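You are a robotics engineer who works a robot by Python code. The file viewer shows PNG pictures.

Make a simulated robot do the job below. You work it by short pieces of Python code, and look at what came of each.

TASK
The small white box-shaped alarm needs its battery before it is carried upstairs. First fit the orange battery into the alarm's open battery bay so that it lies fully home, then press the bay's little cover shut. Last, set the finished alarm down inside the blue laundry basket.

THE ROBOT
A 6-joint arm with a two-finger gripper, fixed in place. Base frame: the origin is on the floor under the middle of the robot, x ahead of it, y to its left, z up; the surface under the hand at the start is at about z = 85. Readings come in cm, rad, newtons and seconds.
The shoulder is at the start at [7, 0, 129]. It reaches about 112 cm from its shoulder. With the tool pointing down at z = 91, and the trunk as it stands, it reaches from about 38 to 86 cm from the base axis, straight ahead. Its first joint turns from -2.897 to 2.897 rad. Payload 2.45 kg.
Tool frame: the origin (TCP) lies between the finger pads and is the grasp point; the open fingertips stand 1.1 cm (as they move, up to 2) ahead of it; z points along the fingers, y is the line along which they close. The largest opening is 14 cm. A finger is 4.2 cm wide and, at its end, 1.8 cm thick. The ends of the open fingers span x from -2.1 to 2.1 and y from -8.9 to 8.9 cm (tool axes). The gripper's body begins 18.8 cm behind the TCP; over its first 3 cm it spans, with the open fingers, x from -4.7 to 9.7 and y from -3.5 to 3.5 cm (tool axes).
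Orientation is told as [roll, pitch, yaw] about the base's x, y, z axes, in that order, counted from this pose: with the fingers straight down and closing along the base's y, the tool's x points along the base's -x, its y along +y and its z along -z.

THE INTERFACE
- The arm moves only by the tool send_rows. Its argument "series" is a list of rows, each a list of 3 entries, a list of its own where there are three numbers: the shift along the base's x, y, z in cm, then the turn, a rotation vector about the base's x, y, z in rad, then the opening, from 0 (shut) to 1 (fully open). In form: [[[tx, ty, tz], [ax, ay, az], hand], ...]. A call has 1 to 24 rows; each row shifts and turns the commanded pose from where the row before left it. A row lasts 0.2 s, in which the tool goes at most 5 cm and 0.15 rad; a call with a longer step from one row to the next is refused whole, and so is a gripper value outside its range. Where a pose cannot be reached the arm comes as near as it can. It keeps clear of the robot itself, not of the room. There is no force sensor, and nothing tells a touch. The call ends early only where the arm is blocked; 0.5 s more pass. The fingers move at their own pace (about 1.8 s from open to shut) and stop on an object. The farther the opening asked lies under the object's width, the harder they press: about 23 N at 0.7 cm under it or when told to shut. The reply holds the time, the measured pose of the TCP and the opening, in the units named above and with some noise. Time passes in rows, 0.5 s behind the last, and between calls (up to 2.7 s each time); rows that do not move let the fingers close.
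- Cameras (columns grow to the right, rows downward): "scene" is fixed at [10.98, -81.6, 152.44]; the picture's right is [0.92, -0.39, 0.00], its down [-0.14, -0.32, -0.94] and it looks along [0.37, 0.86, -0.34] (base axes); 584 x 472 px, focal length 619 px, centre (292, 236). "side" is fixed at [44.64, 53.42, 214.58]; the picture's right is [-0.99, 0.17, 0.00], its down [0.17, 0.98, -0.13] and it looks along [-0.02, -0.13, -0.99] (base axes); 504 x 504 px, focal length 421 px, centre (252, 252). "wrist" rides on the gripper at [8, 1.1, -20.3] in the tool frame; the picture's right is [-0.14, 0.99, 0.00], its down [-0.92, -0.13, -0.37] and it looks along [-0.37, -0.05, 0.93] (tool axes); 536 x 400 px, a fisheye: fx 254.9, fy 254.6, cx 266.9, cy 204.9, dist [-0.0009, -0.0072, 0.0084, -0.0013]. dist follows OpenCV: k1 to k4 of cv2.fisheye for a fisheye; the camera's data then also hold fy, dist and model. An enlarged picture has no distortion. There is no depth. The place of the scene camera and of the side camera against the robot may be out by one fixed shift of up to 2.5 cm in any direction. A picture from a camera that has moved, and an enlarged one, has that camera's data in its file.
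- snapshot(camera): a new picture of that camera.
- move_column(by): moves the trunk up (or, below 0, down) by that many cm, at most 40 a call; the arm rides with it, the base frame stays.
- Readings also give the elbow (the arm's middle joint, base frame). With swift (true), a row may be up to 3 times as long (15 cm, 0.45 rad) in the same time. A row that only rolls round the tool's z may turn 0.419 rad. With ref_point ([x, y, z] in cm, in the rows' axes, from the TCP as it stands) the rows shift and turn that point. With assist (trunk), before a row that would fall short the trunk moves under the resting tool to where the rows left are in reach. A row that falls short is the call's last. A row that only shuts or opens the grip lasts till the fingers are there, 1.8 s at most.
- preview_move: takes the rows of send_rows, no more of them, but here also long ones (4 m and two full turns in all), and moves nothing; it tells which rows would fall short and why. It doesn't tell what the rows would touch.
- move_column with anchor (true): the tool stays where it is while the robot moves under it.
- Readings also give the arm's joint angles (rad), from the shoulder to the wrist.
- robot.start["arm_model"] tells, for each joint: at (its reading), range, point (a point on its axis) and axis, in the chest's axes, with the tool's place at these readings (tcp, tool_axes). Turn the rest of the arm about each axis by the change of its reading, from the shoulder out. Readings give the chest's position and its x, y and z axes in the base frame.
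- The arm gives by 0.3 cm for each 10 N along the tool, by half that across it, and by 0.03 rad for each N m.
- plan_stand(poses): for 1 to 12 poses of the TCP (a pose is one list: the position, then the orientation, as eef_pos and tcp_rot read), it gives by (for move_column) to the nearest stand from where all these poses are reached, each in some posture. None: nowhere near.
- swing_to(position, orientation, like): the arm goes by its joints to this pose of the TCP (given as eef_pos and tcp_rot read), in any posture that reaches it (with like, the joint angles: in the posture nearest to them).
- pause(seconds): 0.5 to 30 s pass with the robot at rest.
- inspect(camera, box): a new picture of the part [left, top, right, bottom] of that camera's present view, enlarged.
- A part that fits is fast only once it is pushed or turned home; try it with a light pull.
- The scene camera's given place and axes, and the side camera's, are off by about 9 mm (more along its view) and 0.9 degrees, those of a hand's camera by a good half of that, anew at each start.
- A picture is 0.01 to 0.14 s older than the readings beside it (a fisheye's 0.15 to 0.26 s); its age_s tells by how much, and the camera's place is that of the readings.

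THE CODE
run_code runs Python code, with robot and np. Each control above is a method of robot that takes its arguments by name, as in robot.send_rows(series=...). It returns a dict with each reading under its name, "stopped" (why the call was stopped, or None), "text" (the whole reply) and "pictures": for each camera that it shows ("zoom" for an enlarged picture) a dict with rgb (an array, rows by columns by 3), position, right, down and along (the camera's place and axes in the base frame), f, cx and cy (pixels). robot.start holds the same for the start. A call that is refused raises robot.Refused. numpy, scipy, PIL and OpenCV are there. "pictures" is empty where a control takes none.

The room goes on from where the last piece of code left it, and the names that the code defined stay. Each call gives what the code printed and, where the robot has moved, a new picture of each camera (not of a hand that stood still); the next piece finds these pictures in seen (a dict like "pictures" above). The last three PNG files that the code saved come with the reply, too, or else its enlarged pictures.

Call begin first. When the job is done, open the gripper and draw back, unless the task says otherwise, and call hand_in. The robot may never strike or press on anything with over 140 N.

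Request:
begin()

```text
The code runs in /workdir/runs/start0.
time_s: 0.0
eef_pos: [55.97, 20.27, 136.86]
tcp_rot: [0.0, 0.0, 0.0]
width: 13.98
joint angles: [-0.393, 0.255, 0.0, 1.405, 0.0, 1.482, 0.393]
elbow: [20.12, 5.58, 168.4]
trunk travel left (down, up): [-10.0, 13.0]
chest position: [4.04, 0.0, 128.97]
chest axes: [[1.0, 0.0004, 0.0], [-0.0004, 1.0, 0.0], [0.0, 0.0, 1.0]]
at 0 s; pictures: scene, wrist, side
```

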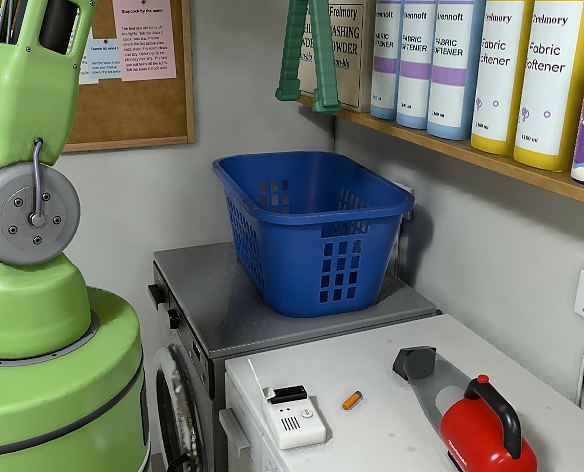

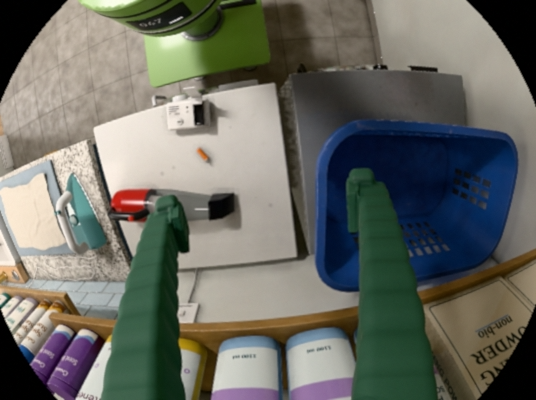

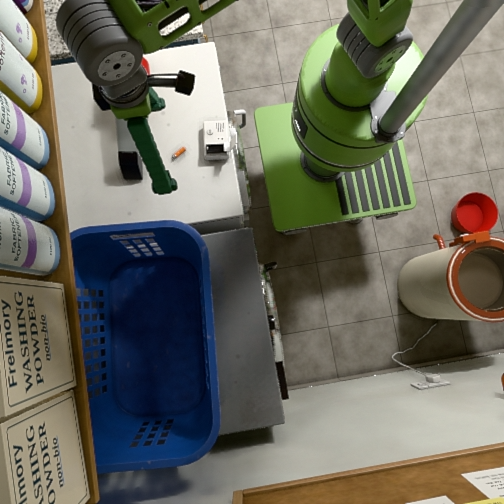

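```python
import json
print(robot.start.keys())
for k,v in robot.start.items():
    if k!='pictures': print(k, v)
for c,p in robot.start['pictures'].items():
    print(c, {k:v for k,v in p.items() if k!='rgb'})
r1=robot.inspect(camera='scene', box=[240,350,380,460])
r2=robot.inspect(camera='side', box=[160,100,250,180])
r3=robot.inspect(camera='wrist', box=[150,85,240,175])
```

```text
dict_keys(['stopped', 'text', 'time_s', 'eef_pos', 'tcp_rot', 'width', 'joint angles', 'elbow', 'trunk travel left (down, up)', 'chest position', 'chest axes', 'pictures', 'arm_model'])
stopped None
text time_s: 0.0
eef_pos: [55.97, 20.27, 136.86]
tcp_rot: [0.0, 0.0, 0.0]
width: 13.98
joint angles: [-0.393, 0.255, 0.0, 1.405, 0.0, 1.482, 0.393]
elbow: [20.12, 5.58, 168.4]
trunk travel left (down, up): [-10.0, 13.0]
chest position: [4.04, 0.0, 128.97]
chest axes: [[1.0, 0.0004, 0.0], [-0.0004, 1.0, 0.0], [0.0, 0.0, 1.0]]
time_s 0.0
eef_pos [55.97, 20.27, 136.86]
tcp_rot [0.0, 0.0, 0.0]
width 13.98
joint angles [-0.393, 0.255, 0.0, 1.405, 0.0, 1.482, 0.393]
elbow [20.12, 5.58, 168.4]
trunk travel left (down, up) [-10.0, 13.0]
chest position [4.04, 0.0, 128.97]
chest axes [[1.0, 0.0004, 0.0], [-0.0004, 1.0, 0.0], [0.0, 0.0, 1.0]]
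arm_model {'at': [-0.3934, 0.25429, 0.0, 1.40499, 0.0, 1.48248, 0.39287], 'range': [[-2.86234, 2.86234], [-1.46608, 2.05949], [0.0, 0.0], [0.03491, 2.56563], [-2.86234, 2.86234], [-2.00713, 2.00713], [-3.00197, 3.00197]], 'point': [[3.0, 0.0, -17.5], [3.0, 0.0, 0.0], [5.9, 1.2, 12.08], [16.24, 5.5, 39.26], [27.88, 10.32, 42.16], [51.9, 20.29, 39.86], [51.9, 20.29, 32.86]], 'axis': [[0.0, 0.0, -1.0], [-0.3833, 0.9236, 0.0], [0.0, 0.0, 0.0], [-0.3833, 0.9236, 0.0], [0.92, 0.3818, -0.0882], [-0.3833, 0.9236, -0.0001], [-0.0001, -0.0001, -1.0]], 'slides': [False, False, False, False, False, False, False], 'tcp': [51.9, 20.29, 7.86], 'tool_axes': [[-1.0, -0.0005, 0.0001], [-0.0005, 1.0, -0.0001], [-0.0001, -0.0001, -1.0]]}
scene {'position': array([ 10.98, -81.6 , 152.44]), 'right': array([ 0.9192, -0.3939,  0.    ]), 'down': array([-0.1356, -0.3165, -0.9388]), 'along': array([ 0.3698,  0.8629, -0.3444]), 'f': 619.1, 'cx': 292.0, 'cy': 236.0, 'age_s': 0.075}
wrist {'position': array([ 47.85,  21.4 , 157.2 ]), 'right': array([ 1.361e-01,  9.907e-01, -1.000e-04]), 'down': array([ 0.921 , -0.1265,  0.3684]), 'along': array([ 0.365 , -0.0501, -0.9297]), 'f': 254.9, 'cx': 266.9, 'cy': 204.9, 'fy': 254.6, 'dist': array([-0.0009, -0.0072,  0.0084, -0.0013]), 'model': 'fisheye', 'age_s': 0.217}
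side {'position': array([ 44.64,  53.42, 214.58]), 'right': array([-0.9859,  0.1675,  0.    ]), 'down': array([ 0.166 ,  0.9769, -0.1348]), 'along': array([-0.0226, -0.1329, -0.9909]), 'f': 421.2, 'cx': 252.0, 'cy': 252.0, 'age_s': 0.088}
at 0 s; pictures: 002_zoom.png, 003_zoom.png, 004_zoom.png
```

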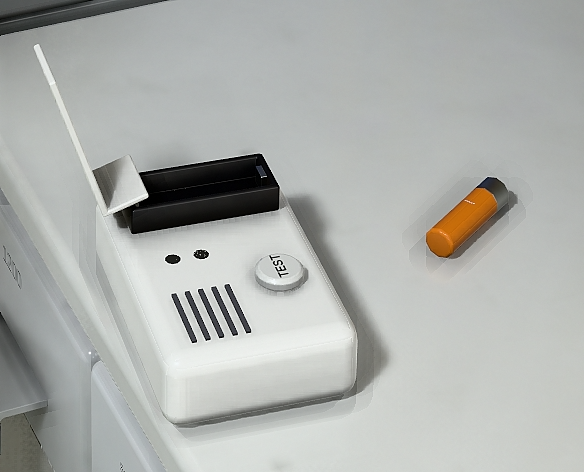

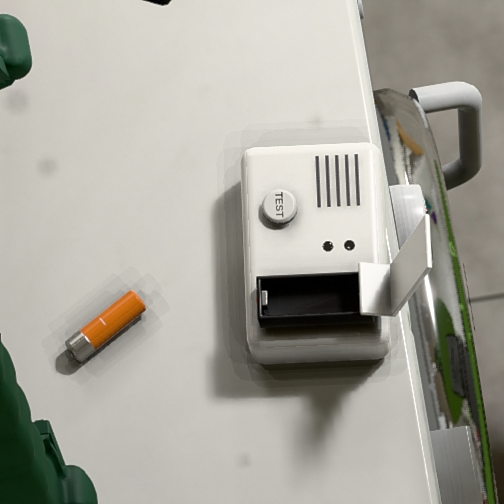

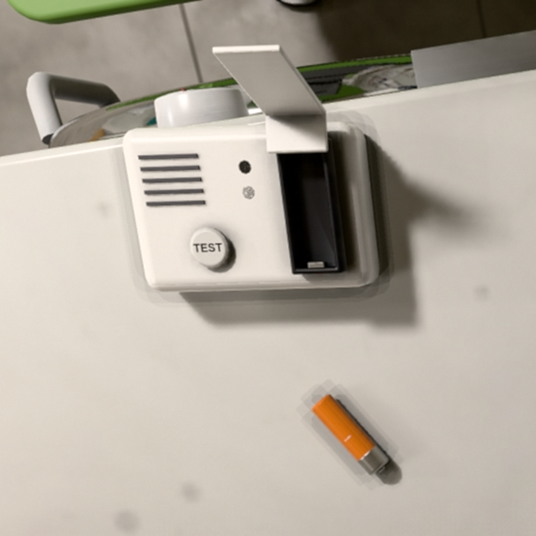

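```python
import cv2
from PIL import Image
from scipy.spatial.transform import Rotation as Rot
np.set_printoptions(precision=3, suppress=True, linewidth=150)
def ray(p,u,v):
    if p.get('model')=='fisheye':
        K=np.array([[p['f'],0,p['cx']],[0,p['fy'],p['cy']],[0,0,1.]])
        x,y=cv2.fisheye.undistortPoints(np.array([[[u,v]]],float),K,np.array(p['dist'],float))[0,0]
    else:
        x=(u-p['cx'])/p['f']; y=(v-p['cy'])/p.get('fy',p['f'])
    d=x*np.array(p['right'])+y*np.array(p['down'])+np.array(p['along'])
    return np.array(p['position'],float), d/np.linalg.norm(d)
def proj(p,P):
    d=np.array(P,float)-p['position']
    x,y,z=d@p['right'],d@p['down'],d@p['along']
    if p.get('model')=='fisheye':
        r=np.hypot(x,y); th=np.arctan2(r,z); k=p['dist']
        td=th*(1+k[0]*th**2+k[1]*th**4+k[2]*th**6+k[3]*th**8)
        return np.array([p['cx']+p['f']*td*x/r, p['cy']+p['fy']*td*y/r])
    return np.array([p['cx']+p['f']*x/z,p['cy']+p.get('fy',p['f'])*y/z])
def onz(p,u,v,z):
    o,d=ray(p,u,v); return o+d*(z-o[2])/d[2]
def tri(obs):
    A=np.zeros((3,3));b=np.zeros(3);R=[]
    for p,u,v in obs:
        o,d=ray(p,u,v); M=np.eye(3)-np.outer(d,d); A+=M;b+=M@o;R.append((o,M))
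    X=np.linalg.solve(A,b)
    return X,[round(float(np.linalg.norm(M@(X-o))),2) for o,M in R]
zs,zd,zw=[r['pictures']['zoom'] for r in (r1,r2,r3)]
for z in (zs,zd,zw): print({k:v for k,v in z.items() if k!='rgb'}, z['rgb'].shape)
pts={'test':[(281,268),(279,205),(208,247)],
 'bat_or':[(440,243),(138,298),(322,405)],
 'bat_si':[(497,187),(74,350),(378,465)],
 'led1':[(172,259),(349,245),(245,167)],
 'bay+x-y':[(279,185),(257,276),(291,273)],
 'bay+x+y':[(263,154),(258,318),(341,271)],
 'lidtop-y':[(52,84),(431,216),(213,49)],
 'lidtop+y':[(37,45),(432,268),(279,47)],
}
for k,v in pts.items():
    print(k, tri([(zs,*v[0]),(zd,*v[1]),(zw,*v[2])]))
```

```text
{'position': array([ 10.98, -81.6 , 152.44]), 'right': array([ 0.919, -0.394,  0.   ]), 'down': array([-0.136, -0.317, -0.939]), 'along': array([ 0.37 ,  0.863, -0.344]), 'f': 2582.6, 'cx': 216.9, 'cy': -469.0, 'age_s': 0.075} (472, 584, 3)
{'position': array([ 44.64,  53.42, 214.58]), 'right': array([-0.986,  0.168,  0.   ]), 'down': array([ 0.166,  0.977, -0.135]), 'along': array([-0.023, -0.133, -0.991]), 'f': 2358.5, 'cx': 515.2, 'cy': 879.2, 'age_s': 0.088} (504, 504, 3)
{'position': array([ 47.85,  21.4 , 157.2 ]), 'right': array([ 0.136,  0.991, -0.   ]), 'down': array([ 0.921, -0.127,  0.368]), 'along': array([ 0.365, -0.05 , -0.93 ]), 'f': 1232.1, 'cx': 665.4, 'cy': 681.8, 'age_s': 0.217} (536, 536, 3)
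test (array([47.717, -2.772, 89.201]), [0.16, 0.74, 0.58])
bat_or (array([56.66 ,  0.12 , 85.997]), [0.28, 0.74, 0.47])
bat_si (array([60.625,  2.568, 86.146]), [0.14, 0.75, 0.61])
led1 (array([44.198,  0.021, 88.801]), [0.22, 0.78, 0.57])
bay+x-y (array([49.538,  1.431, 89.969]), [0.16, 0.73, 0.57])
bay+x+y (array([49.851,  3.893, 89.895]), [0.12, 0.76, 0.66])
lidtop-y (array([39.86 ,  2.385, 96.682]), [0.07, 0.58, 0.57])
lidtop+y (array([40.238,  5.266, 96.762]), [0.08, 0.62, 0.63])
at 0 s; pictures: none, as the robot has not moved
```

```python
R0=np.array([[-1,0,0],[0,1,0],[0,0,-1.]])
def Rtool(rpy): return Rot.from_euler('xyz',rpy).as_matrix()@R0
def rpy_of(R): return Rot.from_matrix(R@R0.T).as_euler('xyz')
state={'pos':np.array(robot.start['eef_pos'],float),'R':Rtool(robot.start['tcp_rot']),'hand':1.0,'last':None}
def show(r):
    print('t',r['time_s'],'pos',r['eef_pos'],'rot',r['tcp_rot'],'w',r['width'],'stop',r['stopped'],'q',r['joint angles'])
def rows_to(pos,R,hand,vmax=4.0,wmax=0.12,n=None):
    d=np.array(pos,float)-state['pos']; rv=Rot.from_matrix(R@state['R'].T).as_rotvec()
    if n is None: n=int(max(1,np.ceil(np.linalg.norm(d)/vmax),np.ceil(np.linalg.norm(rv)/wmax)))
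    return [[(d/n).tolist(),(rv/n).tolist(),float(hand)] for _ in range(n)]
def send(rows,quiet=False,**kw):
    r=None
    for i in range(0,len(rows),24):
        ch=rows[i:i+24]
        r=robot.send_rows(series=ch,**kw)
        for row in ch:
            state['pos']=state['pos']+np.array(row[0]); state['R']=Rot.from_rotvec(row[1]).as_matrix()@state['R']; state['hand']=row[2]
        state['last']=r
        if r['stopped']:
            print('STOPPED',r['text']); state['pos']=np.array(r['eef_pos'],float); state['R']=Rtool(r['tcp_rot']); break
    if not quiet: show(r)
    return r
def go(pos=None,rpy=None,hand=None,R=None,quiet=False,**kw):
    if pos is None: pos=state['pos']
    if R is None: R=state['R'] if rpy is None else Rtool(rpy)
    if hand is None: hand=state['hand']
    return send(rows_to(pos,R,hand,**kw),quiet=quiet)
print(robot.preview_move(series=rows_to([53,2,108],Rtool([0,0,0]),1.0,n=4))['text'])
r=go([53,2,108],[0,0,0])
print(r['text'])
```

```text
every row is in reach
t 2.3 pos [52.74, 1.84, 108.06] rot [0.003, 0.002, 0.001] w 13.98 stop None q [-0.038, 0.347, 0.0, 2.091, 0.007, 0.705, 0.031]
time_s: 2.3
eef_pos: [52.74, 1.84, 108.06]
tcp_rot: [0.003, 0.002, 0.001]
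width: 13.98
joint angles: [-0.038, 0.347, 0.0, 2.091, 0.007, 0.705, 0.031]
elbow: [24.86, 0.4, 166.72]
joints allow a turn about the tool's z of: [2.967, -2.967]
trunk travel left (down, up): [-10.0, 13.0]
chest position: [4.02, 0.02, 128.97]
chest axes: [[1.0, 0.0, 0.0002], [0.0, 1.0, -0.0001], [-0.0002, 0.0001, 1.0]]
at 2 s; pictures: scene, wrist, side
```

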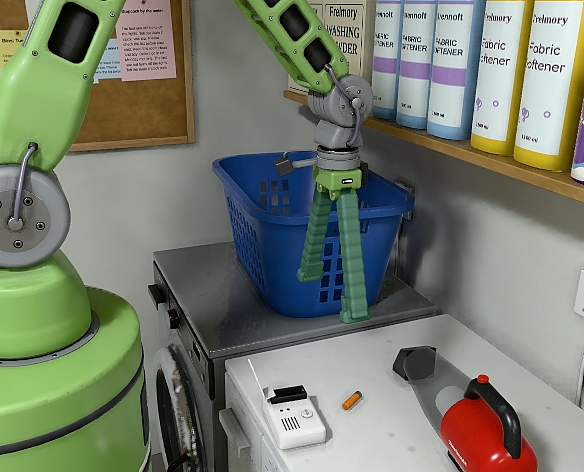

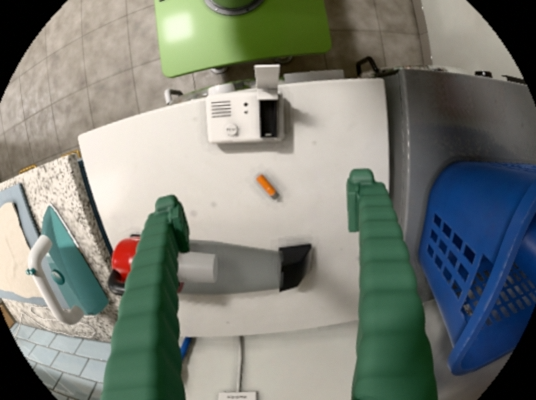

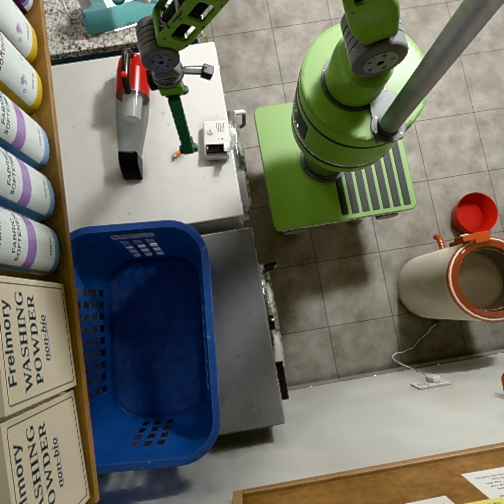

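```python
r=robot.pause(seconds=1.0); show(r)
V={}
def zoom(name,cam,box):
    r=robot.inspect(camera=cam,box=[int(round(b)) for b in box]); V[name]=r['pictures']['zoom']; return V[name]
def zoomat(name,cam,P,half):
    p=robot.snapshot(camera=cam)['pictures'][cam]
    u,v=proj(p,P); H,W=p['rgb'].shape[:2]
    u=np.clip(u,half,W-half); v=np.clip(v,half,H-half)
    return zoom(name,cam,[u-half,v-half,u+half,v+half])
zoom('a1','wrist',[200,58,294,152])
zoom('b1','wrist',[225,145,315,235])
zoom('f1','scene',[280,230,390,330])
```

```text
t 3.3 pos [52.8, 1.99, 108.09] rot [0.0, 0.0, 0.003] w 13.98 stop None q [-0.044, 0.347, 0.0, 2.093, 0.0, 0.702, 0.042]
at 3 s; pictures: scene, wrist, side, 009_zoom.png, 010_zoom.png, 011_zoom.png
```

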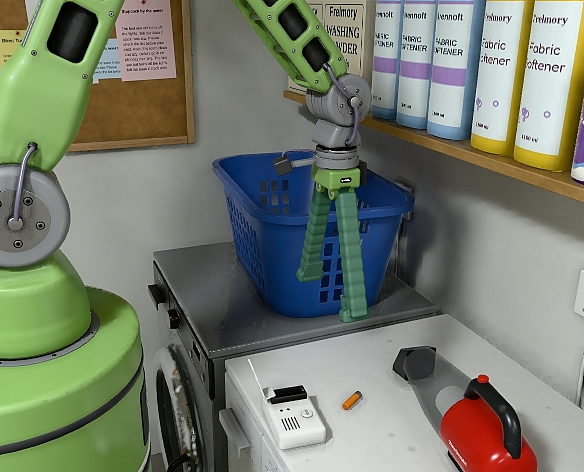

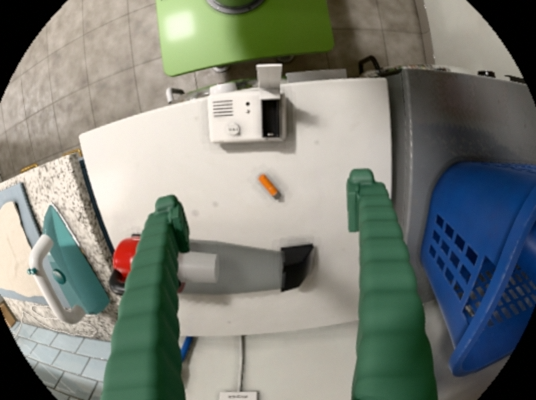

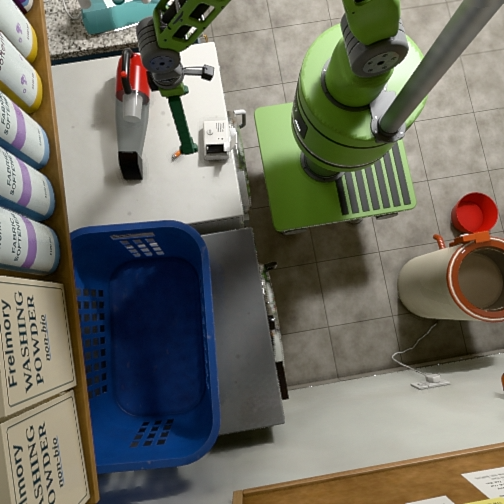

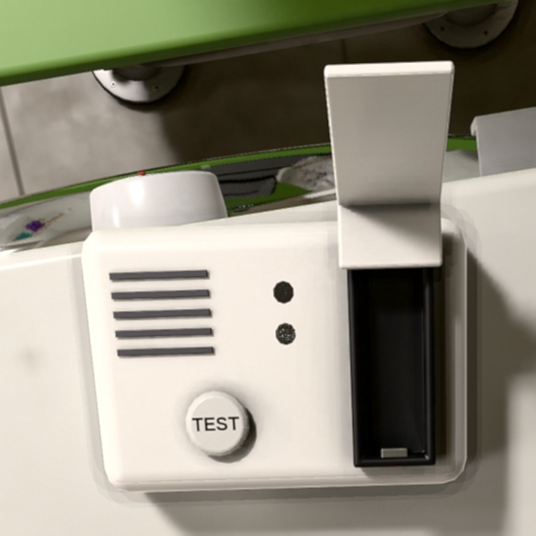

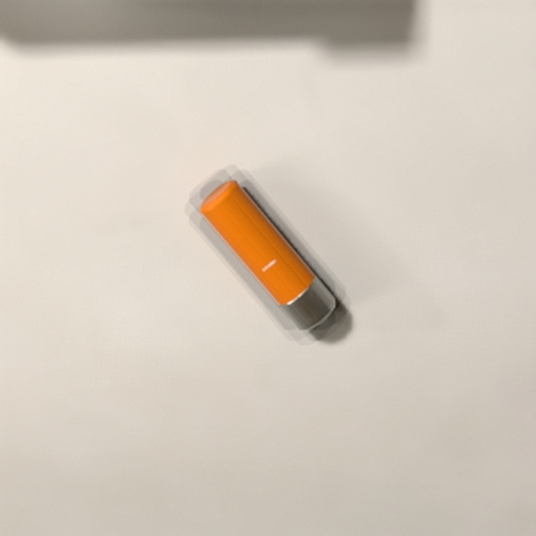

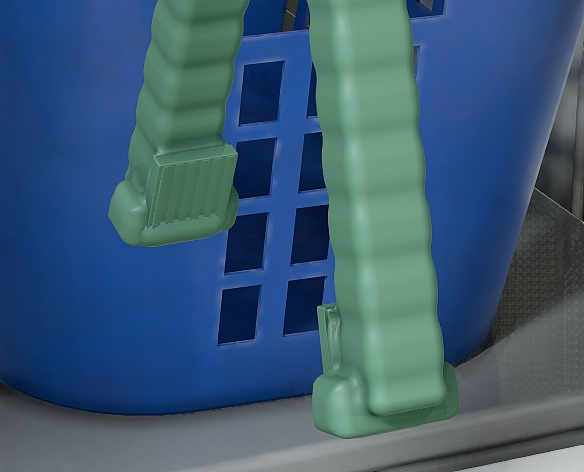

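```python
S=robot.start['pictures']
def plane(p,a,b):
    o,d1=ray(p,*a);_,d2=ray(p,*b);n=np.cross(d1,d2);return o,n/np.linalg.norm(n)
def hit(p,uv,pl):
    o,d=ray(p,*uv); return o+d*((pl[0]-o)@pl[1])/(d@pl[1])
pl=plane(S['side'],(49,70),(96,480))
for uv in [(283,93),(340,110),(470,152),(584,187)]: print('shelf',hit(S['scene'],uv,pl))
print('basket rim', tri([(S['scene'],262,216),(S['side'],200,232),(S['wrist'],335,130)]))
print('basket rim', tri([(S['scene'],215,162),(S['side'],212,450),(S['wrist'],512,135)]))
print('vac nose',tri([(S['scene'],405,350),(S['side'],141,178),(S['wrist'],233,194)]))
print('vac red btn',tri([(S['scene'],483,378),(S['side'],131,57)]))
for k,uv in {'test':(216,424),'led1':(283,291),'bay+x-y':(354,466),'bay+x+y':(436,464),'lidtop-y':(325,67),'lidtop+y':(453,62)}.items():
    print(k,tri([(zw,*pts[k][2]),(V['a1'],*uv)]), tri([(zs,*pts[k][0]),(V['a1'],*uv)]))
```

```text
shelf [ 78.982  83.553 130.07 ]
shelf [ 79.001  48.557 130.185]
shelf [ 79.279   1.365 129.723]
shelf [ 79.305 -22.668 129.771]
basket rim (array([ 53.428,  32.833, 112.227]), [0.18, 0.72, 0.55])
basket rim (array([ 57.441,  83.388, 112.164]), [0.71, 1.67, 2.34])
vac nose (array([71.695,  8.003, 88.992]), [1.77, 0.14, 1.69])
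vac red btn (array([ 66.417, -22.46 , 102.978]), [0.35, 0.35])
test (array([47.152, -2.38 , 89.658]), [0.03, 0.03]) (array([47.393, -2.547, 89.025]), [0.24, 0.24])
led1 (array([43.623,  0.331, 89.08 ]), [0.06, 0.06]) (array([43.785,  0.215, 88.676]), [0.26, 0.26])
bay+x-y (array([48.957,  1.792, 90.436]), [0.04, 0.04]) (array([49.226,  1.698, 89.768]), [0.25, 0.25])
bay+x+y (array([49.229,  4.364, 90.454]), [0.02, 0.02]) (array([49.599,  4.295, 89.584]), [0.31, 0.31])
lidtop-y (array([39.294,  2.653, 97.119]), [0.07, 0.07]) (array([39.498,  2.484, 96.693]), [0.38, 0.38])
lidtop+y (array([39.633,  5.575, 97.31 ]), [0.07, 0.07]) (array([39.861,  5.429, 96.752]), [0.43, 0.43])
at 3 s; pictures: none, as the robot has not moved
```

```python
POSE={}
def settle(t=1.0):
    r=robot.pause(seconds=t); state['last']=r; return r
def view(name,P,half,cam='wrist'):
    z=zoomat(name,cam,P,half); l=state['last']; POSE[name]=(np.array(l['eef_pos']),np.array(l['tcp_rot'])); return z
go([50,3,102],[0,0,np.pi/2]); show(settle(1.5))
view('a2',[45,0.5,91],55)
view('b2',[58,1.5,86],40)
```

```text
t 6.5 pos [50.04, 3.18, 102.2] rot [0.004, 0.003, 1.573] w 13.98 stop None q [-0.073, 0.421, 0.0, 2.201, -0.005, 0.524, -1.496]
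t 8.0 pos [50.03, 3.17, 102.19] rot [0.004, 0.004, 1.57] w 13.98 stop None q [-0.073, 0.421, 0.0, 2.201, -0.005, 0.525, -1.492]
at 8 s; pictures: scene, wrist, side, 016_zoom.png, 018_zoom.png
```

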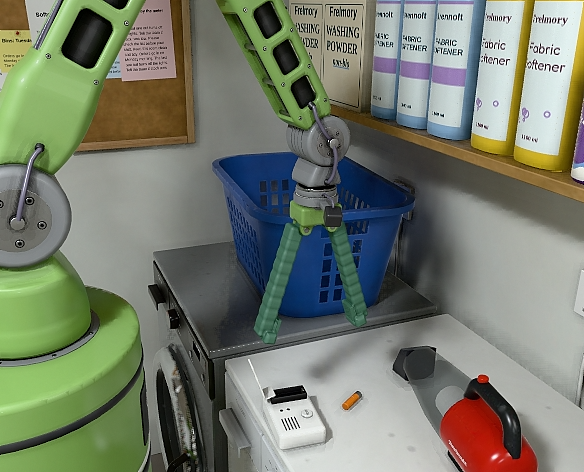

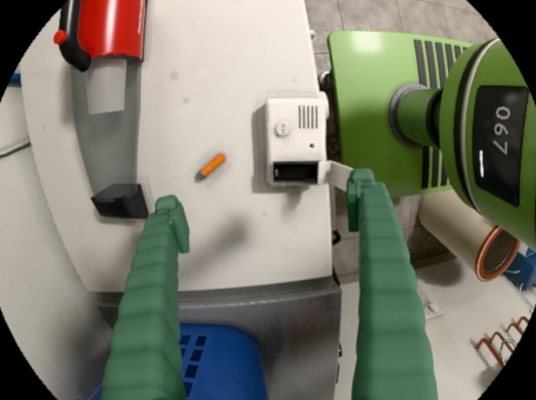

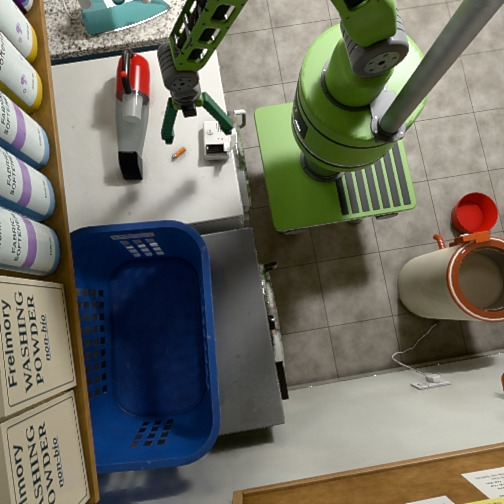

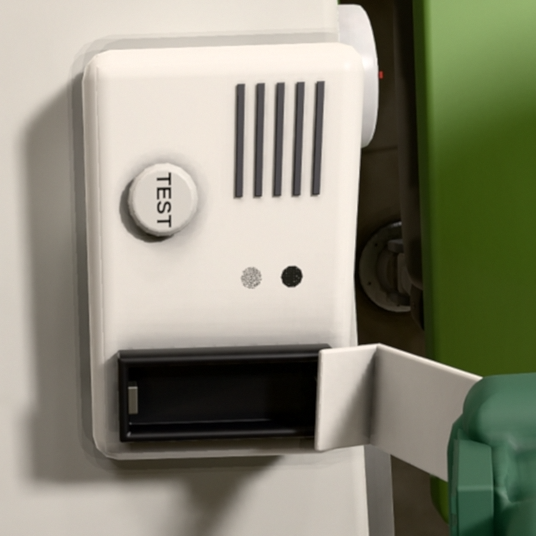

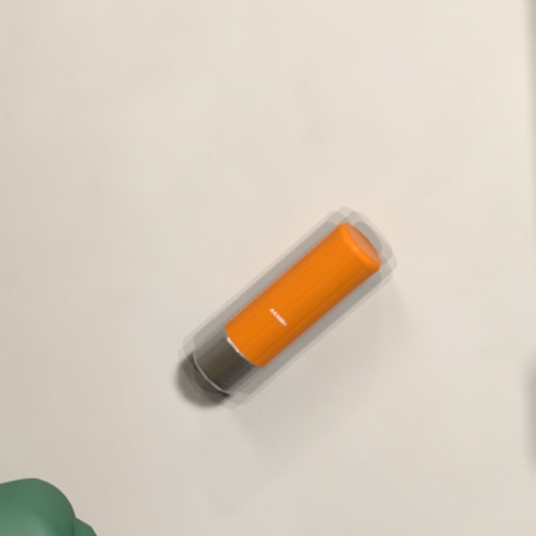

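```python
go([56,3,103],[0,0,2.9]); show(settle(1.5))
view('a3',[45,0.5,91],55)
view('a3z',[44.5,3,90],34)
view('b3',[58,1.5,86],40)
```

```text
t 10.8 pos [56.01, 2.88, 102.89] rot [-0.001, -0.004, 2.904] w 13.98 stop None q [-0.058, 0.497, 0.0, 2.016, 0.003, 0.632, -2.85]
t 12.3 pos [55.98, 2.9, 102.9] rot [-0.003, -0.004, 2.902] w 13.98 stop None q [-0.058, 0.497, 0.0, 2.018, 0.003, 0.63, -2.848]
at 12 s; pictures: scene, wrist, side, 023_zoom.png, 025_zoom.png, 027_zoom.png
```

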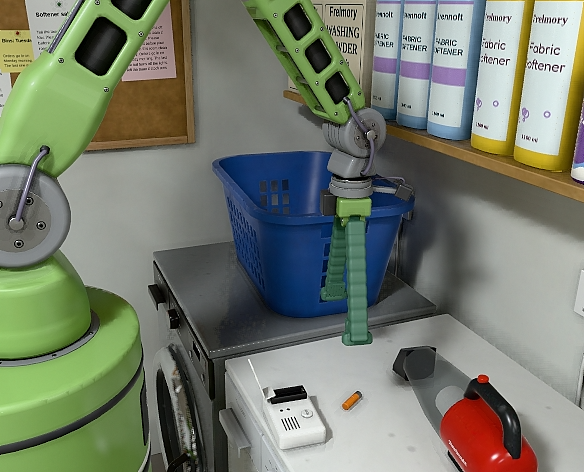

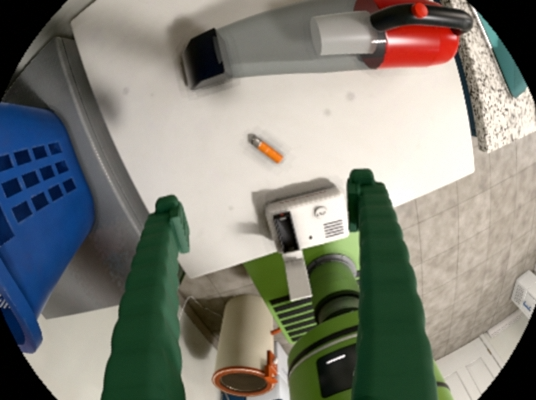

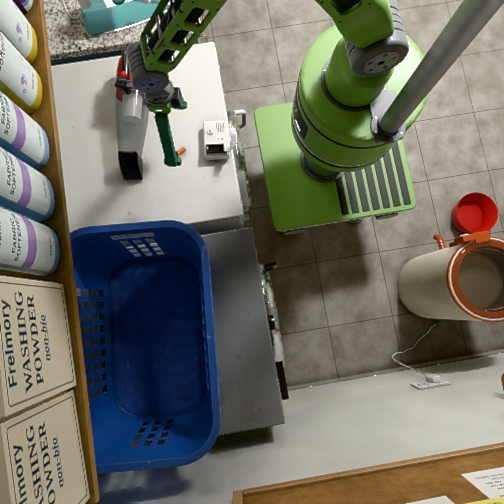

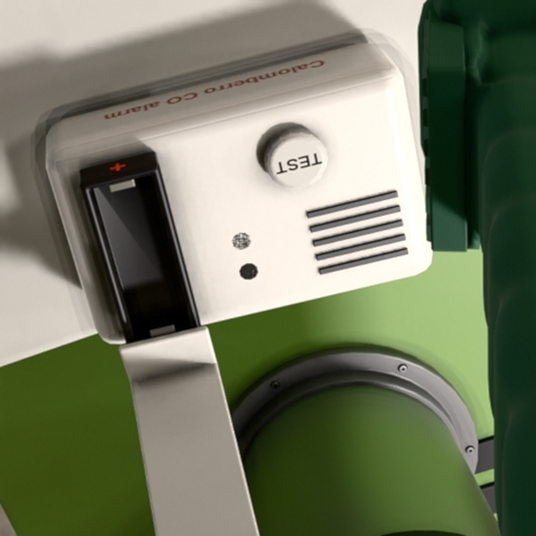

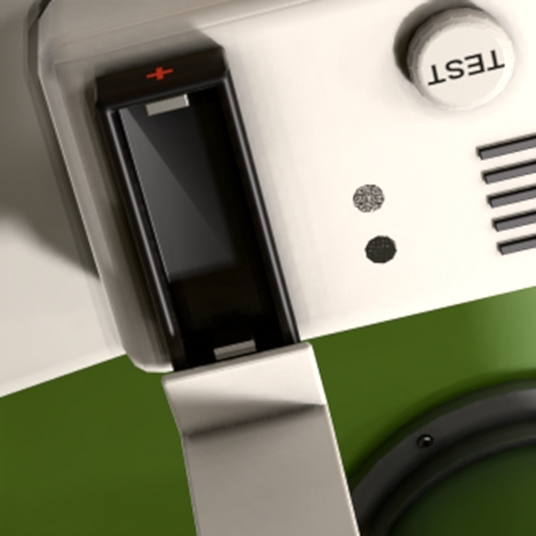

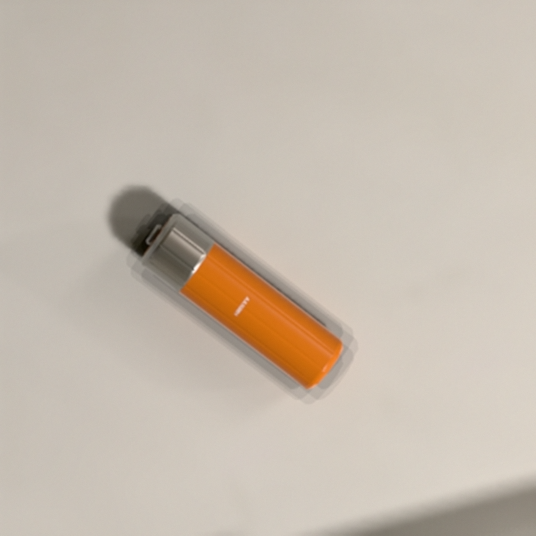

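```python
def save(name,img,gamma=1.0,scale=1,crop=None):
    a=np.asarray(img)
    if crop: a=a[crop[1]:crop[3],crop[0]:crop[2]]
    a=(255*(a/255.)**gamma).astype(np.uint8)
    if scale!=1: a=cv2.resize(a,None,fx=scale,fy=scale,interpolation=cv2.INTER_CUBIC)
    Image.fromarray(a).save(name+'.png')
save('o1',V['a3z']['rgb'],0.45,2,[60,20,360,440])
go([53,-1,102],[0,0,-np.pi/2],wmax=0.15) if False else None
go([54,3,103],[0,0,0.8],wmax=0.14,quiet=True)
go([50,1,102],[0,0,-np.pi/2],wmax=0.14); show(settle(1.5))
view('a4',[45,0.5,91],55)
view('b4',[58,1.5,86],40)
save('o2',V['a4']['rgb'],0.6,1.5)
save('o3',V['b4']['rgb'],1,1)
```

```text
t 19.7 pos [50.01, 1.01, 102.01] rot [0.005, -0.003, -1.565] w 13.98 stop None q [-0.023, 0.419, 0.0, 2.21, -0.002, 0.511, 1.59]
t 21.2 pos [49.99, 1.0, 102.02] rot [0.005, -0.001, -1.565] w 13.98 stop None q [-0.023, 0.417, 0.0, 2.21, -0.002, 0.511, 1.59]
at 21 s; pictures: scene, wrist, side, o1.png, o2.png, o3.png
```

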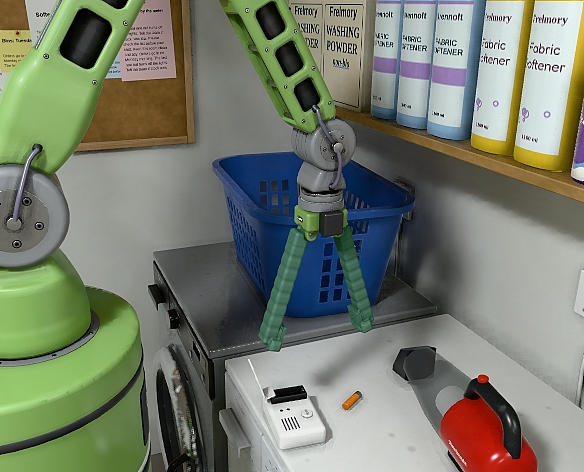

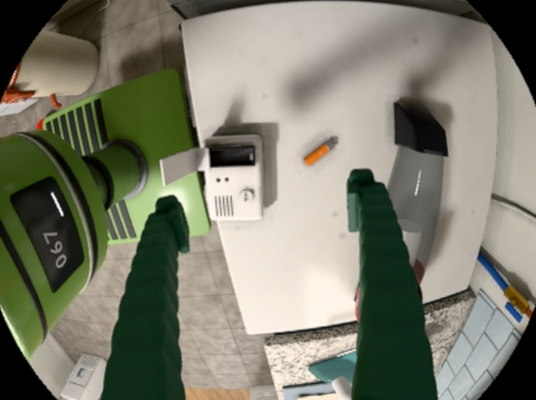

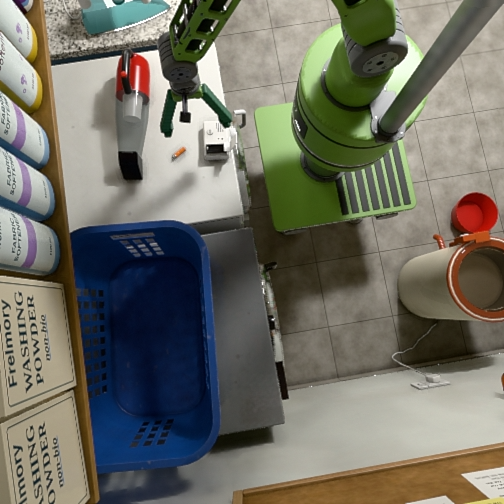

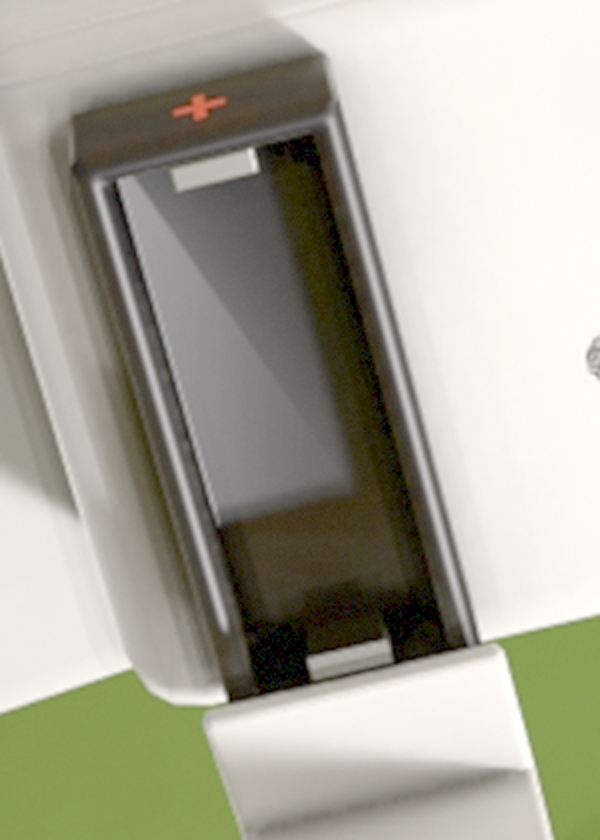

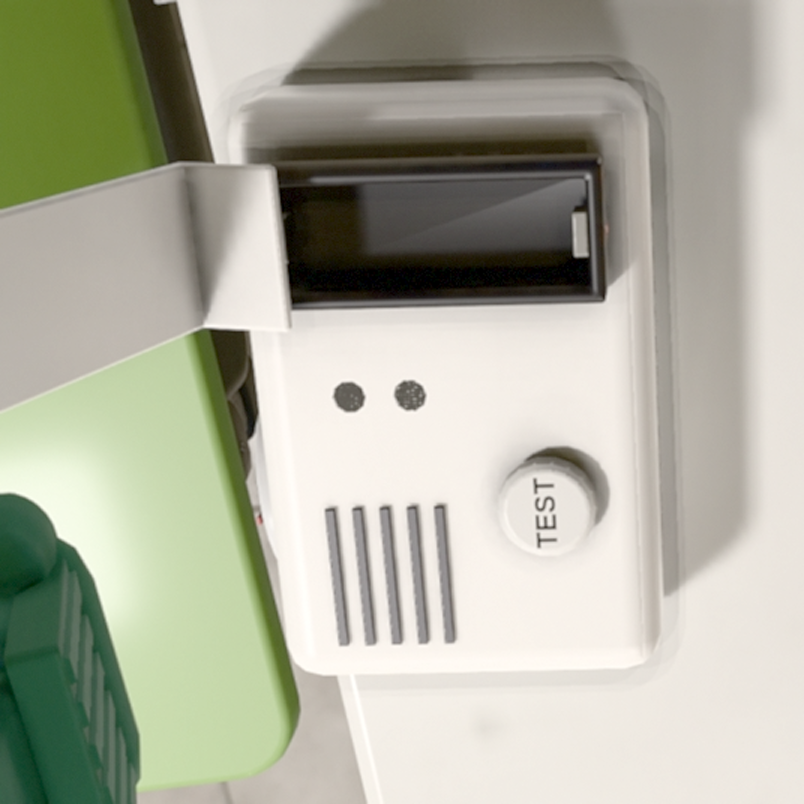

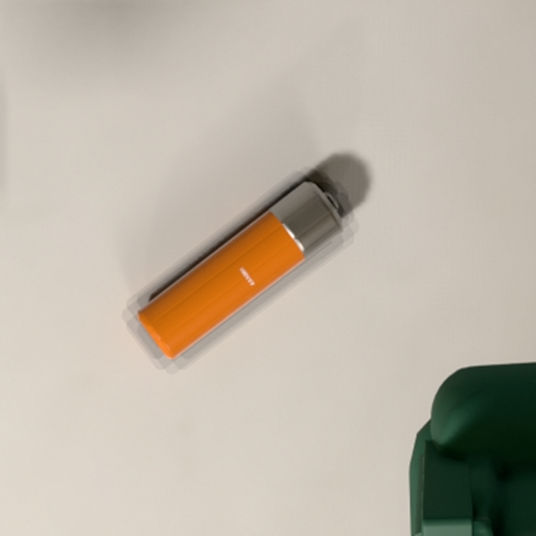

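```python
print(robot.preview_move(series=rows_to([49,-1,101],Rtool([0,-0.5,-np.pi/2]),1.0,n=2))['text'])
go([49,-1,101],[0,-0.5,-np.pi/2]); show(settle(1.5))
view('a5',[45,0.5,91],58)
view('b5',[58,1.5,86],40)
go([50,1,103],[0,0,-np.pi/2],quiet=True)
go([56,3,100],[0,0,-2.8],wmax=0.14,quiet=True)
print(robot.preview_move(series=rows_to([55,3,95],Rtool([0,-0.3,-2.8]),1.0,n=2))['text'])
go([55,3,95],[0,-0.3,-2.8]); show(settle(1.5))
view('a6',[45,0.5,91],62)
view('a6z',[44.5,3,90],34)
view('b6',[58,1.5,86],45)
save('o1',V['a5']['rgb'],0.7,1.5)
save('o2',V['a6']['rgb'],0.7,1.5)
save('o3',V['a6z']['rgb'],0.5,1.5)
```

```text
every row is in reach
t 22.5 pos [48.94, -1.01, 100.87] rot [0.002, -0.501, -1.571] w 13.98 stop None q [-0.33, 0.546, 0.0, 2.176, -0.744, 0.738, 2.538]
t 24.0 pos [48.9, -1.03, 100.86] rot [0.002, -0.501, -1.569] w 13.98 stop None q [-0.33, 0.546, 0.0, 2.178, -0.742, 0.737, 2.538]
every row is in reach
t 28.8 pos [55.13, 2.93, 94.89] rot [0.001, -0.3, -2.798] w 13.98 stop None q [-0.108, 0.798, 0.0, 1.758, -0.091, 0.88, 2.974]
t 30.3 pos [55.08, 2.91, 94.92] rot [0.001, -0.298, -2.798] w 13.98 stop None q [-0.106, 0.796, 0.0, 1.759, -0.089, 0.878, 2.974]
at 30 s; pictures: scene, wrist, side, o1.png, o2.png, o3.png
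```

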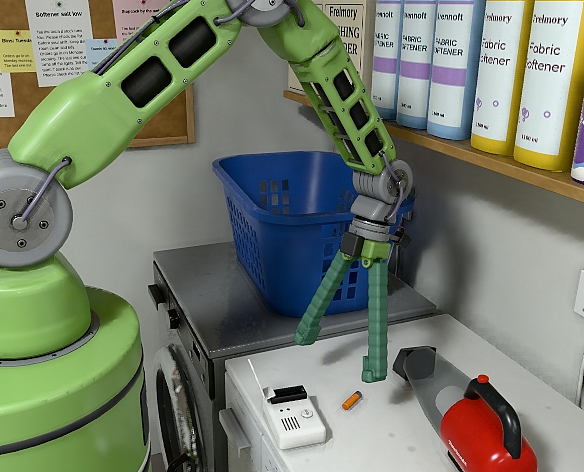

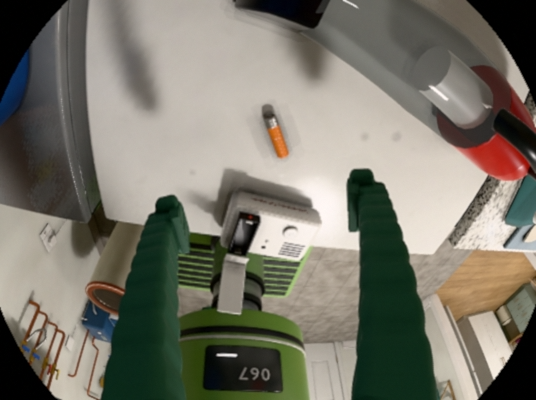

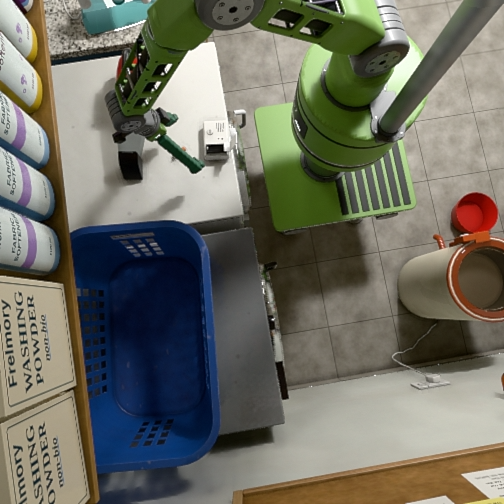

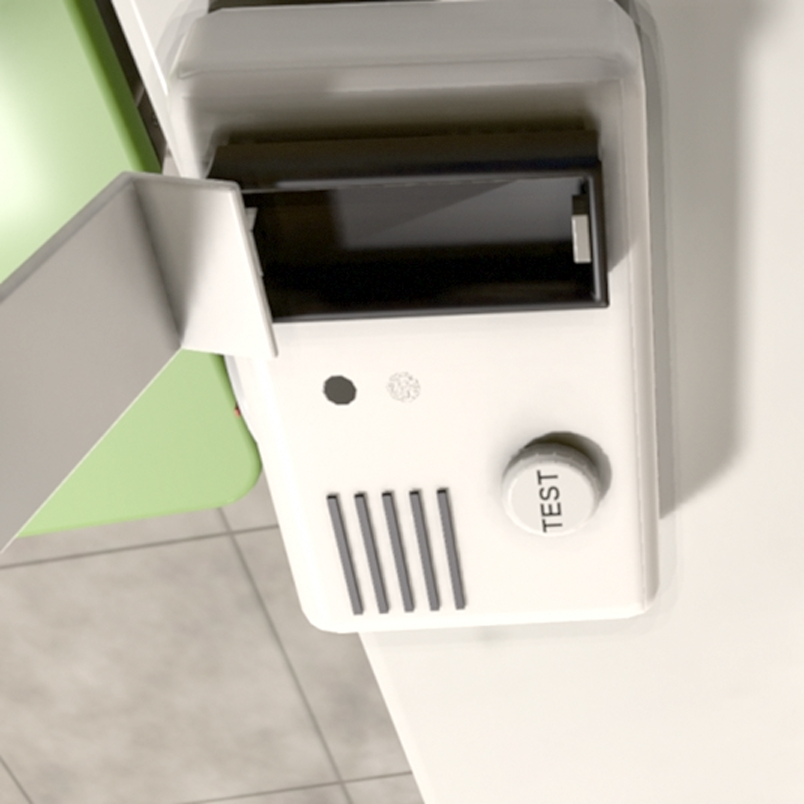

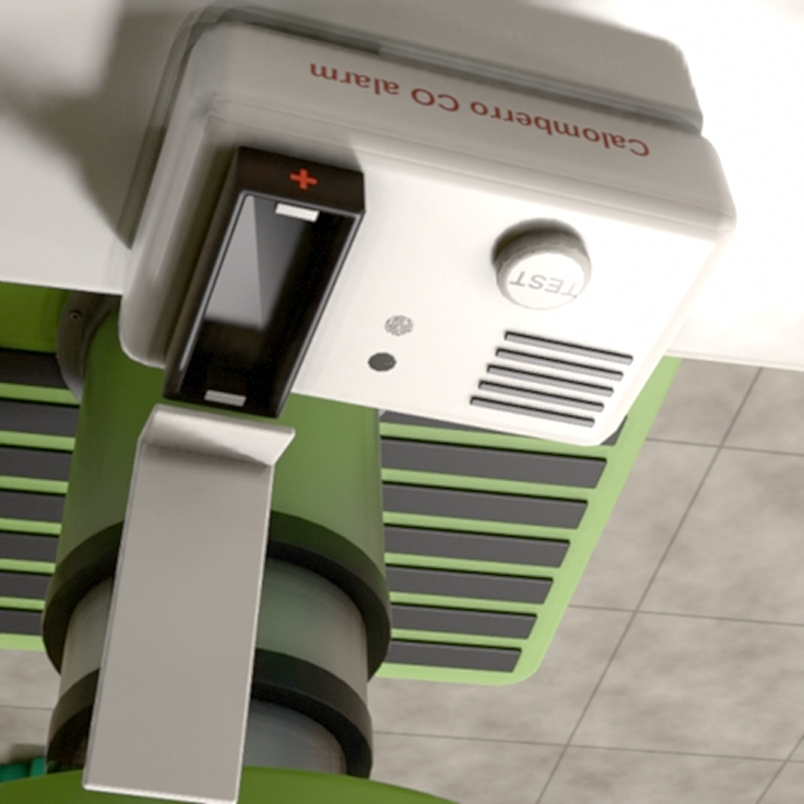

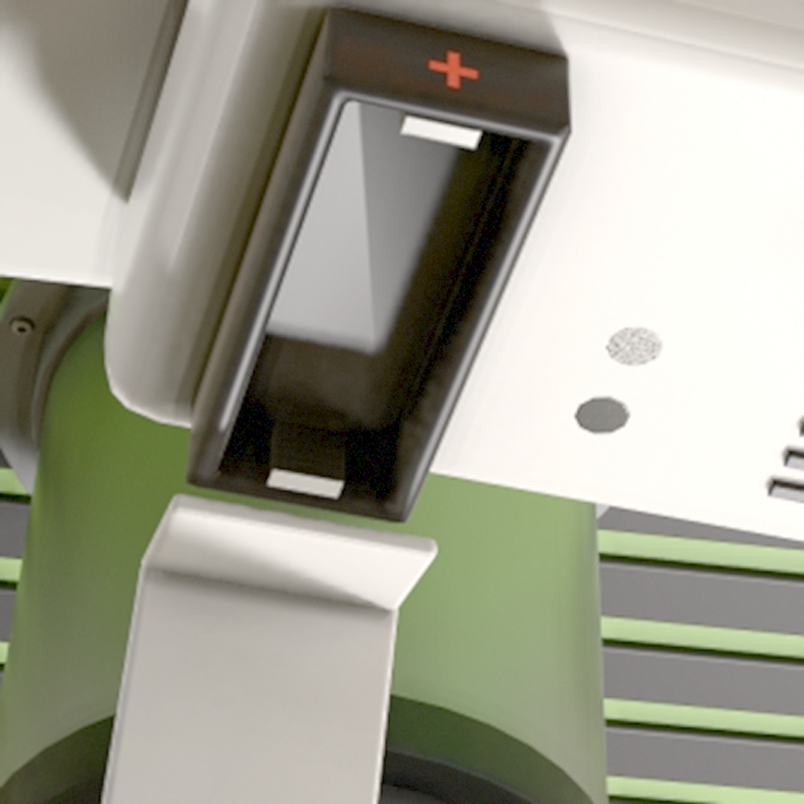

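```python
def s15(u,v): return ((u+0.5)/1.5-0.5,(v+0.5)/1.5-0.5)
V['a0']=zw; POSE['a0']=(np.array(robot.start['eef_pos']),np.array(robot.start['tcp_rot']))
POSE['a1']=(np.array([52.8,1.99,108.09]),np.array([0,0,0.003])); POSE['b1']=POSE['a1']
def blob(p,u,v,rad):
    g=p['rgb'].astype(float).mean(2); x0,y0=int(u-rad),int(v-rad)
    w=g[y0:y0+2*rad+1,x0:x0+2*rad+1]; th=(np.percentile(w,85)+w.min())/2
    m=(w<th).astype(np.uint8); n,l,st,c=cv2.connectedComponentsWithStats(m)
    k=1+np.argmin([np.hypot(c[i][0]+x0-u,c[i][1]+y0-v) if st[i,4]>10 else 1e9 for i in range(1,n)])
    return (c[k][0]+x0,c[k][1]+y0)
O={
'led1':{'a0':(245,167),'a1':(283,291),'a2':(291,276),'a3':(248,271),'a4':s15(349,397),'a5':s15(339,390),'a6':s15(381,362)},
'led2':{'a0':(249,192),'a1':(286,334),'a2':(251,277),'a3':(241,241),'a4':s15(410,395),'a5':s15(403,386),'a6':s15(398,325)},
'g1':{'a0':(169,157),'a1':(159,274),'a2':(318,138),'a3':(363,262),'a4':s15(338,575),'a5':s15(346,553),'a6':s15(533,412)},
'g5':{'a0':(175,203),'a1':(166,351),'a2':(239,140),'a3':(352,204),'a4':s15(445,573),'a5':s15(452,549),'a6':s15(568,347)},
'test':{'a0':(208,247),'a1':(215.5,424),'a2':(163.5,200),'a3':(299,164),'a4':s15(545,513),'a5':s15(550,501),'a6':s15(543,282)},
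'lidtop-y':{'a0':(213,48),'a1':(325,66),'a6':s15(238,801)},
'lidtop+y':{'a0':(279,46),'a1':(453,62),'a6':s15(84,789)},
'flap-y':{'a0':(267,152),'a1':(339,267),'a2':(319,350),'a3':(207,326),'a4':s15(291,329),'a5':s15(277,357),'a6':s15(295,430)},
'flap+y':{'a0':(328,151),'a1':(442,265),'a2':(315,450),'a3':(120,347),'a4':s15(276,167),'a5':s15(238,183),'a6':s15(157,405)},
'bay+x-y':{'a0':(292,273),'a1':(354,466),'a2':(118,352),'a4':s15(606,301),'a5':s15(608,305),'a6':s15(364,212)},
'bay+x+y':{'a0':(341,271),'a1':(436,464),'a2':(120,441),'a4':s15(602,160),'a5':s15(602,163)},
'cont+':{'a0':(316,264.5),'a1':(394,453),'a2':(133,400),'a3':(122,185),'a4':s15(580,234),'a5':s15(581,238),'a6':s15(297,212)},
'cont-':{'a3':(162,331),'a6':s15(225,398)},
'batlabel':{'a0':(347,438),'b1':(269,265),'b2':(278,317),'b3':(242,306),'b4':(247,276)},
}
for k in ['led1']:
    for n in O[k]: O[k][n]=blob(V[n],*O[k][n],16)
for k in ['g1','g5']:
    for n in O[k]:
        try:
            b=blob(V[n],*O[k][n],68 if n!='a0' else 36); print(k,n,np.round(O[k][n],1),np.round(b,1))
        except Exception as e: print(e)
for k in O: print(k,tri([(V[n],*uv) for n,uv in O[k].items()]))
# mount from reported poses
for n in ['a1','a2','a3','a4','a5','a6']:
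    p=V[n]; R=Rtool(POSE[n][1]); print(n,R.T@(p['position']-POSE[n][0]),R.T@p['right'],R.T@p['along'],p['f'])
```

```text
g1 a0 [169 157] [168.7 156.5]
g1 a1 [159 274] [159.5 275.3]
g1 a2 [318 138] [317.1 138.7]
g1 a3 [363 262] [360.1 260.8]
g1 a4 [225.2 383.2] [225.  382.8]
g1 a5 [230.5 368.5] [229.9 367.8]
g1 a6 [355.2 274.5] [352.1 271.9]
g5 a0 [175 203] [175.9 203. ]
g5 a1 [166 351] [166.  351.5]
g5 a2 [239 140] [238.8 140.7]
g5 a3 [352 204] [351.  203.6]
g5 a4 [296.5 381.8] [296.6 381. ]
g5 a5 [301.2 365.8] [300.5 363.9]
g5 a6 [378.5 231.2] [376.6 229.3]
led1 (array([43.447,  0.575, 89.155]), [0.34, 0.27, 0.07, 0.16, 0.16, 0.42, 0.05])
led2 (array([44.639,  0.455, 89.131]), [0.31, 0.28, 0.05, 0.15, 0.16, 0.41, 0.04])
g1 (array([42.439, -3.129, 89.194]), [0.34, 0.25, 0.04, 0.17, 0.12, 0.42, 0.02])
g5 (array([44.629, -3.394, 89.156]), [0.35, 0.24, 0.07, 0.16, 0.14, 0.4, 0.04])
test (array([46.955, -2.149, 89.69 ]), [0.31, 0.28, 0.09, 0.17, 0.16, 0.38, 0.08])
lidtop-y (array([39.259,  2.72 , 97.092]), [0.08, 0.1, 0.13])
lidtop+y (array([39.607,  5.66 , 97.239]), [0.1, 0.1, 0.17])
flap-y (array([43.086,  2.44 , 91.023]), [0.33, 0.27, 0.1, 0.14, 0.15, 0.42, 0.04])
flap+y (array([43.444,  5.397, 91.062]), [0.3, 0.24, 0.06, 0.11, 0.14, 0.42, 0.04])
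bay+x-y (array([48.796,  1.959, 90.094]), [0.31, 0.23, 0.09, 0.12, 0.42, 0.15])
bay+x+y (array([49.104,  4.525, 90.163]), [0.28, 0.2, 0.12, 0.11, 0.37])
cont+ (array([48.558,  3.339, 90.259]), [0.31, 0.28, 0.09, 0.15, 0.16, 0.41, 0.02])
cont- (array([43.029,  4.035, 90.316]), [0.07, 0.07])
batlabel (array([57.922,  1.991, 87.639]), [0.19, 0.16, 0.01, 0.16, 0.25])
a1 [  8.087   1.084 -20.24 ] [-0.139  0.99  -0.001] [-0.366 -0.051  0.929] 1169.0
a2 [  8.142   1.215 -20.233] [-0.138  0.99  -0.001] [-0.366 -0.051  0.929] 1105.0
a3 [  8.009   0.989 -20.325] [-0.137  0.991 -0.002] [-0.364 -0.048  0.93 ] 1137.3
a4 [  8.034   1.148 -20.193] [-0.138  0.99   0.002] [-0.364 -0.052  0.93 ] 1154.8
a5 [  8.063   1.111 -20.352] [-0.137  0.99   0.   ] [-0.365 -0.051  0.93 ] 991.3
a6 [  7.902   1.153 -20.241] [-0.138  0.99   0.001] [-0.364 -0.052  0.93 ] 1013.3
at 30 s; pictures: none, as the robot has not moved
```

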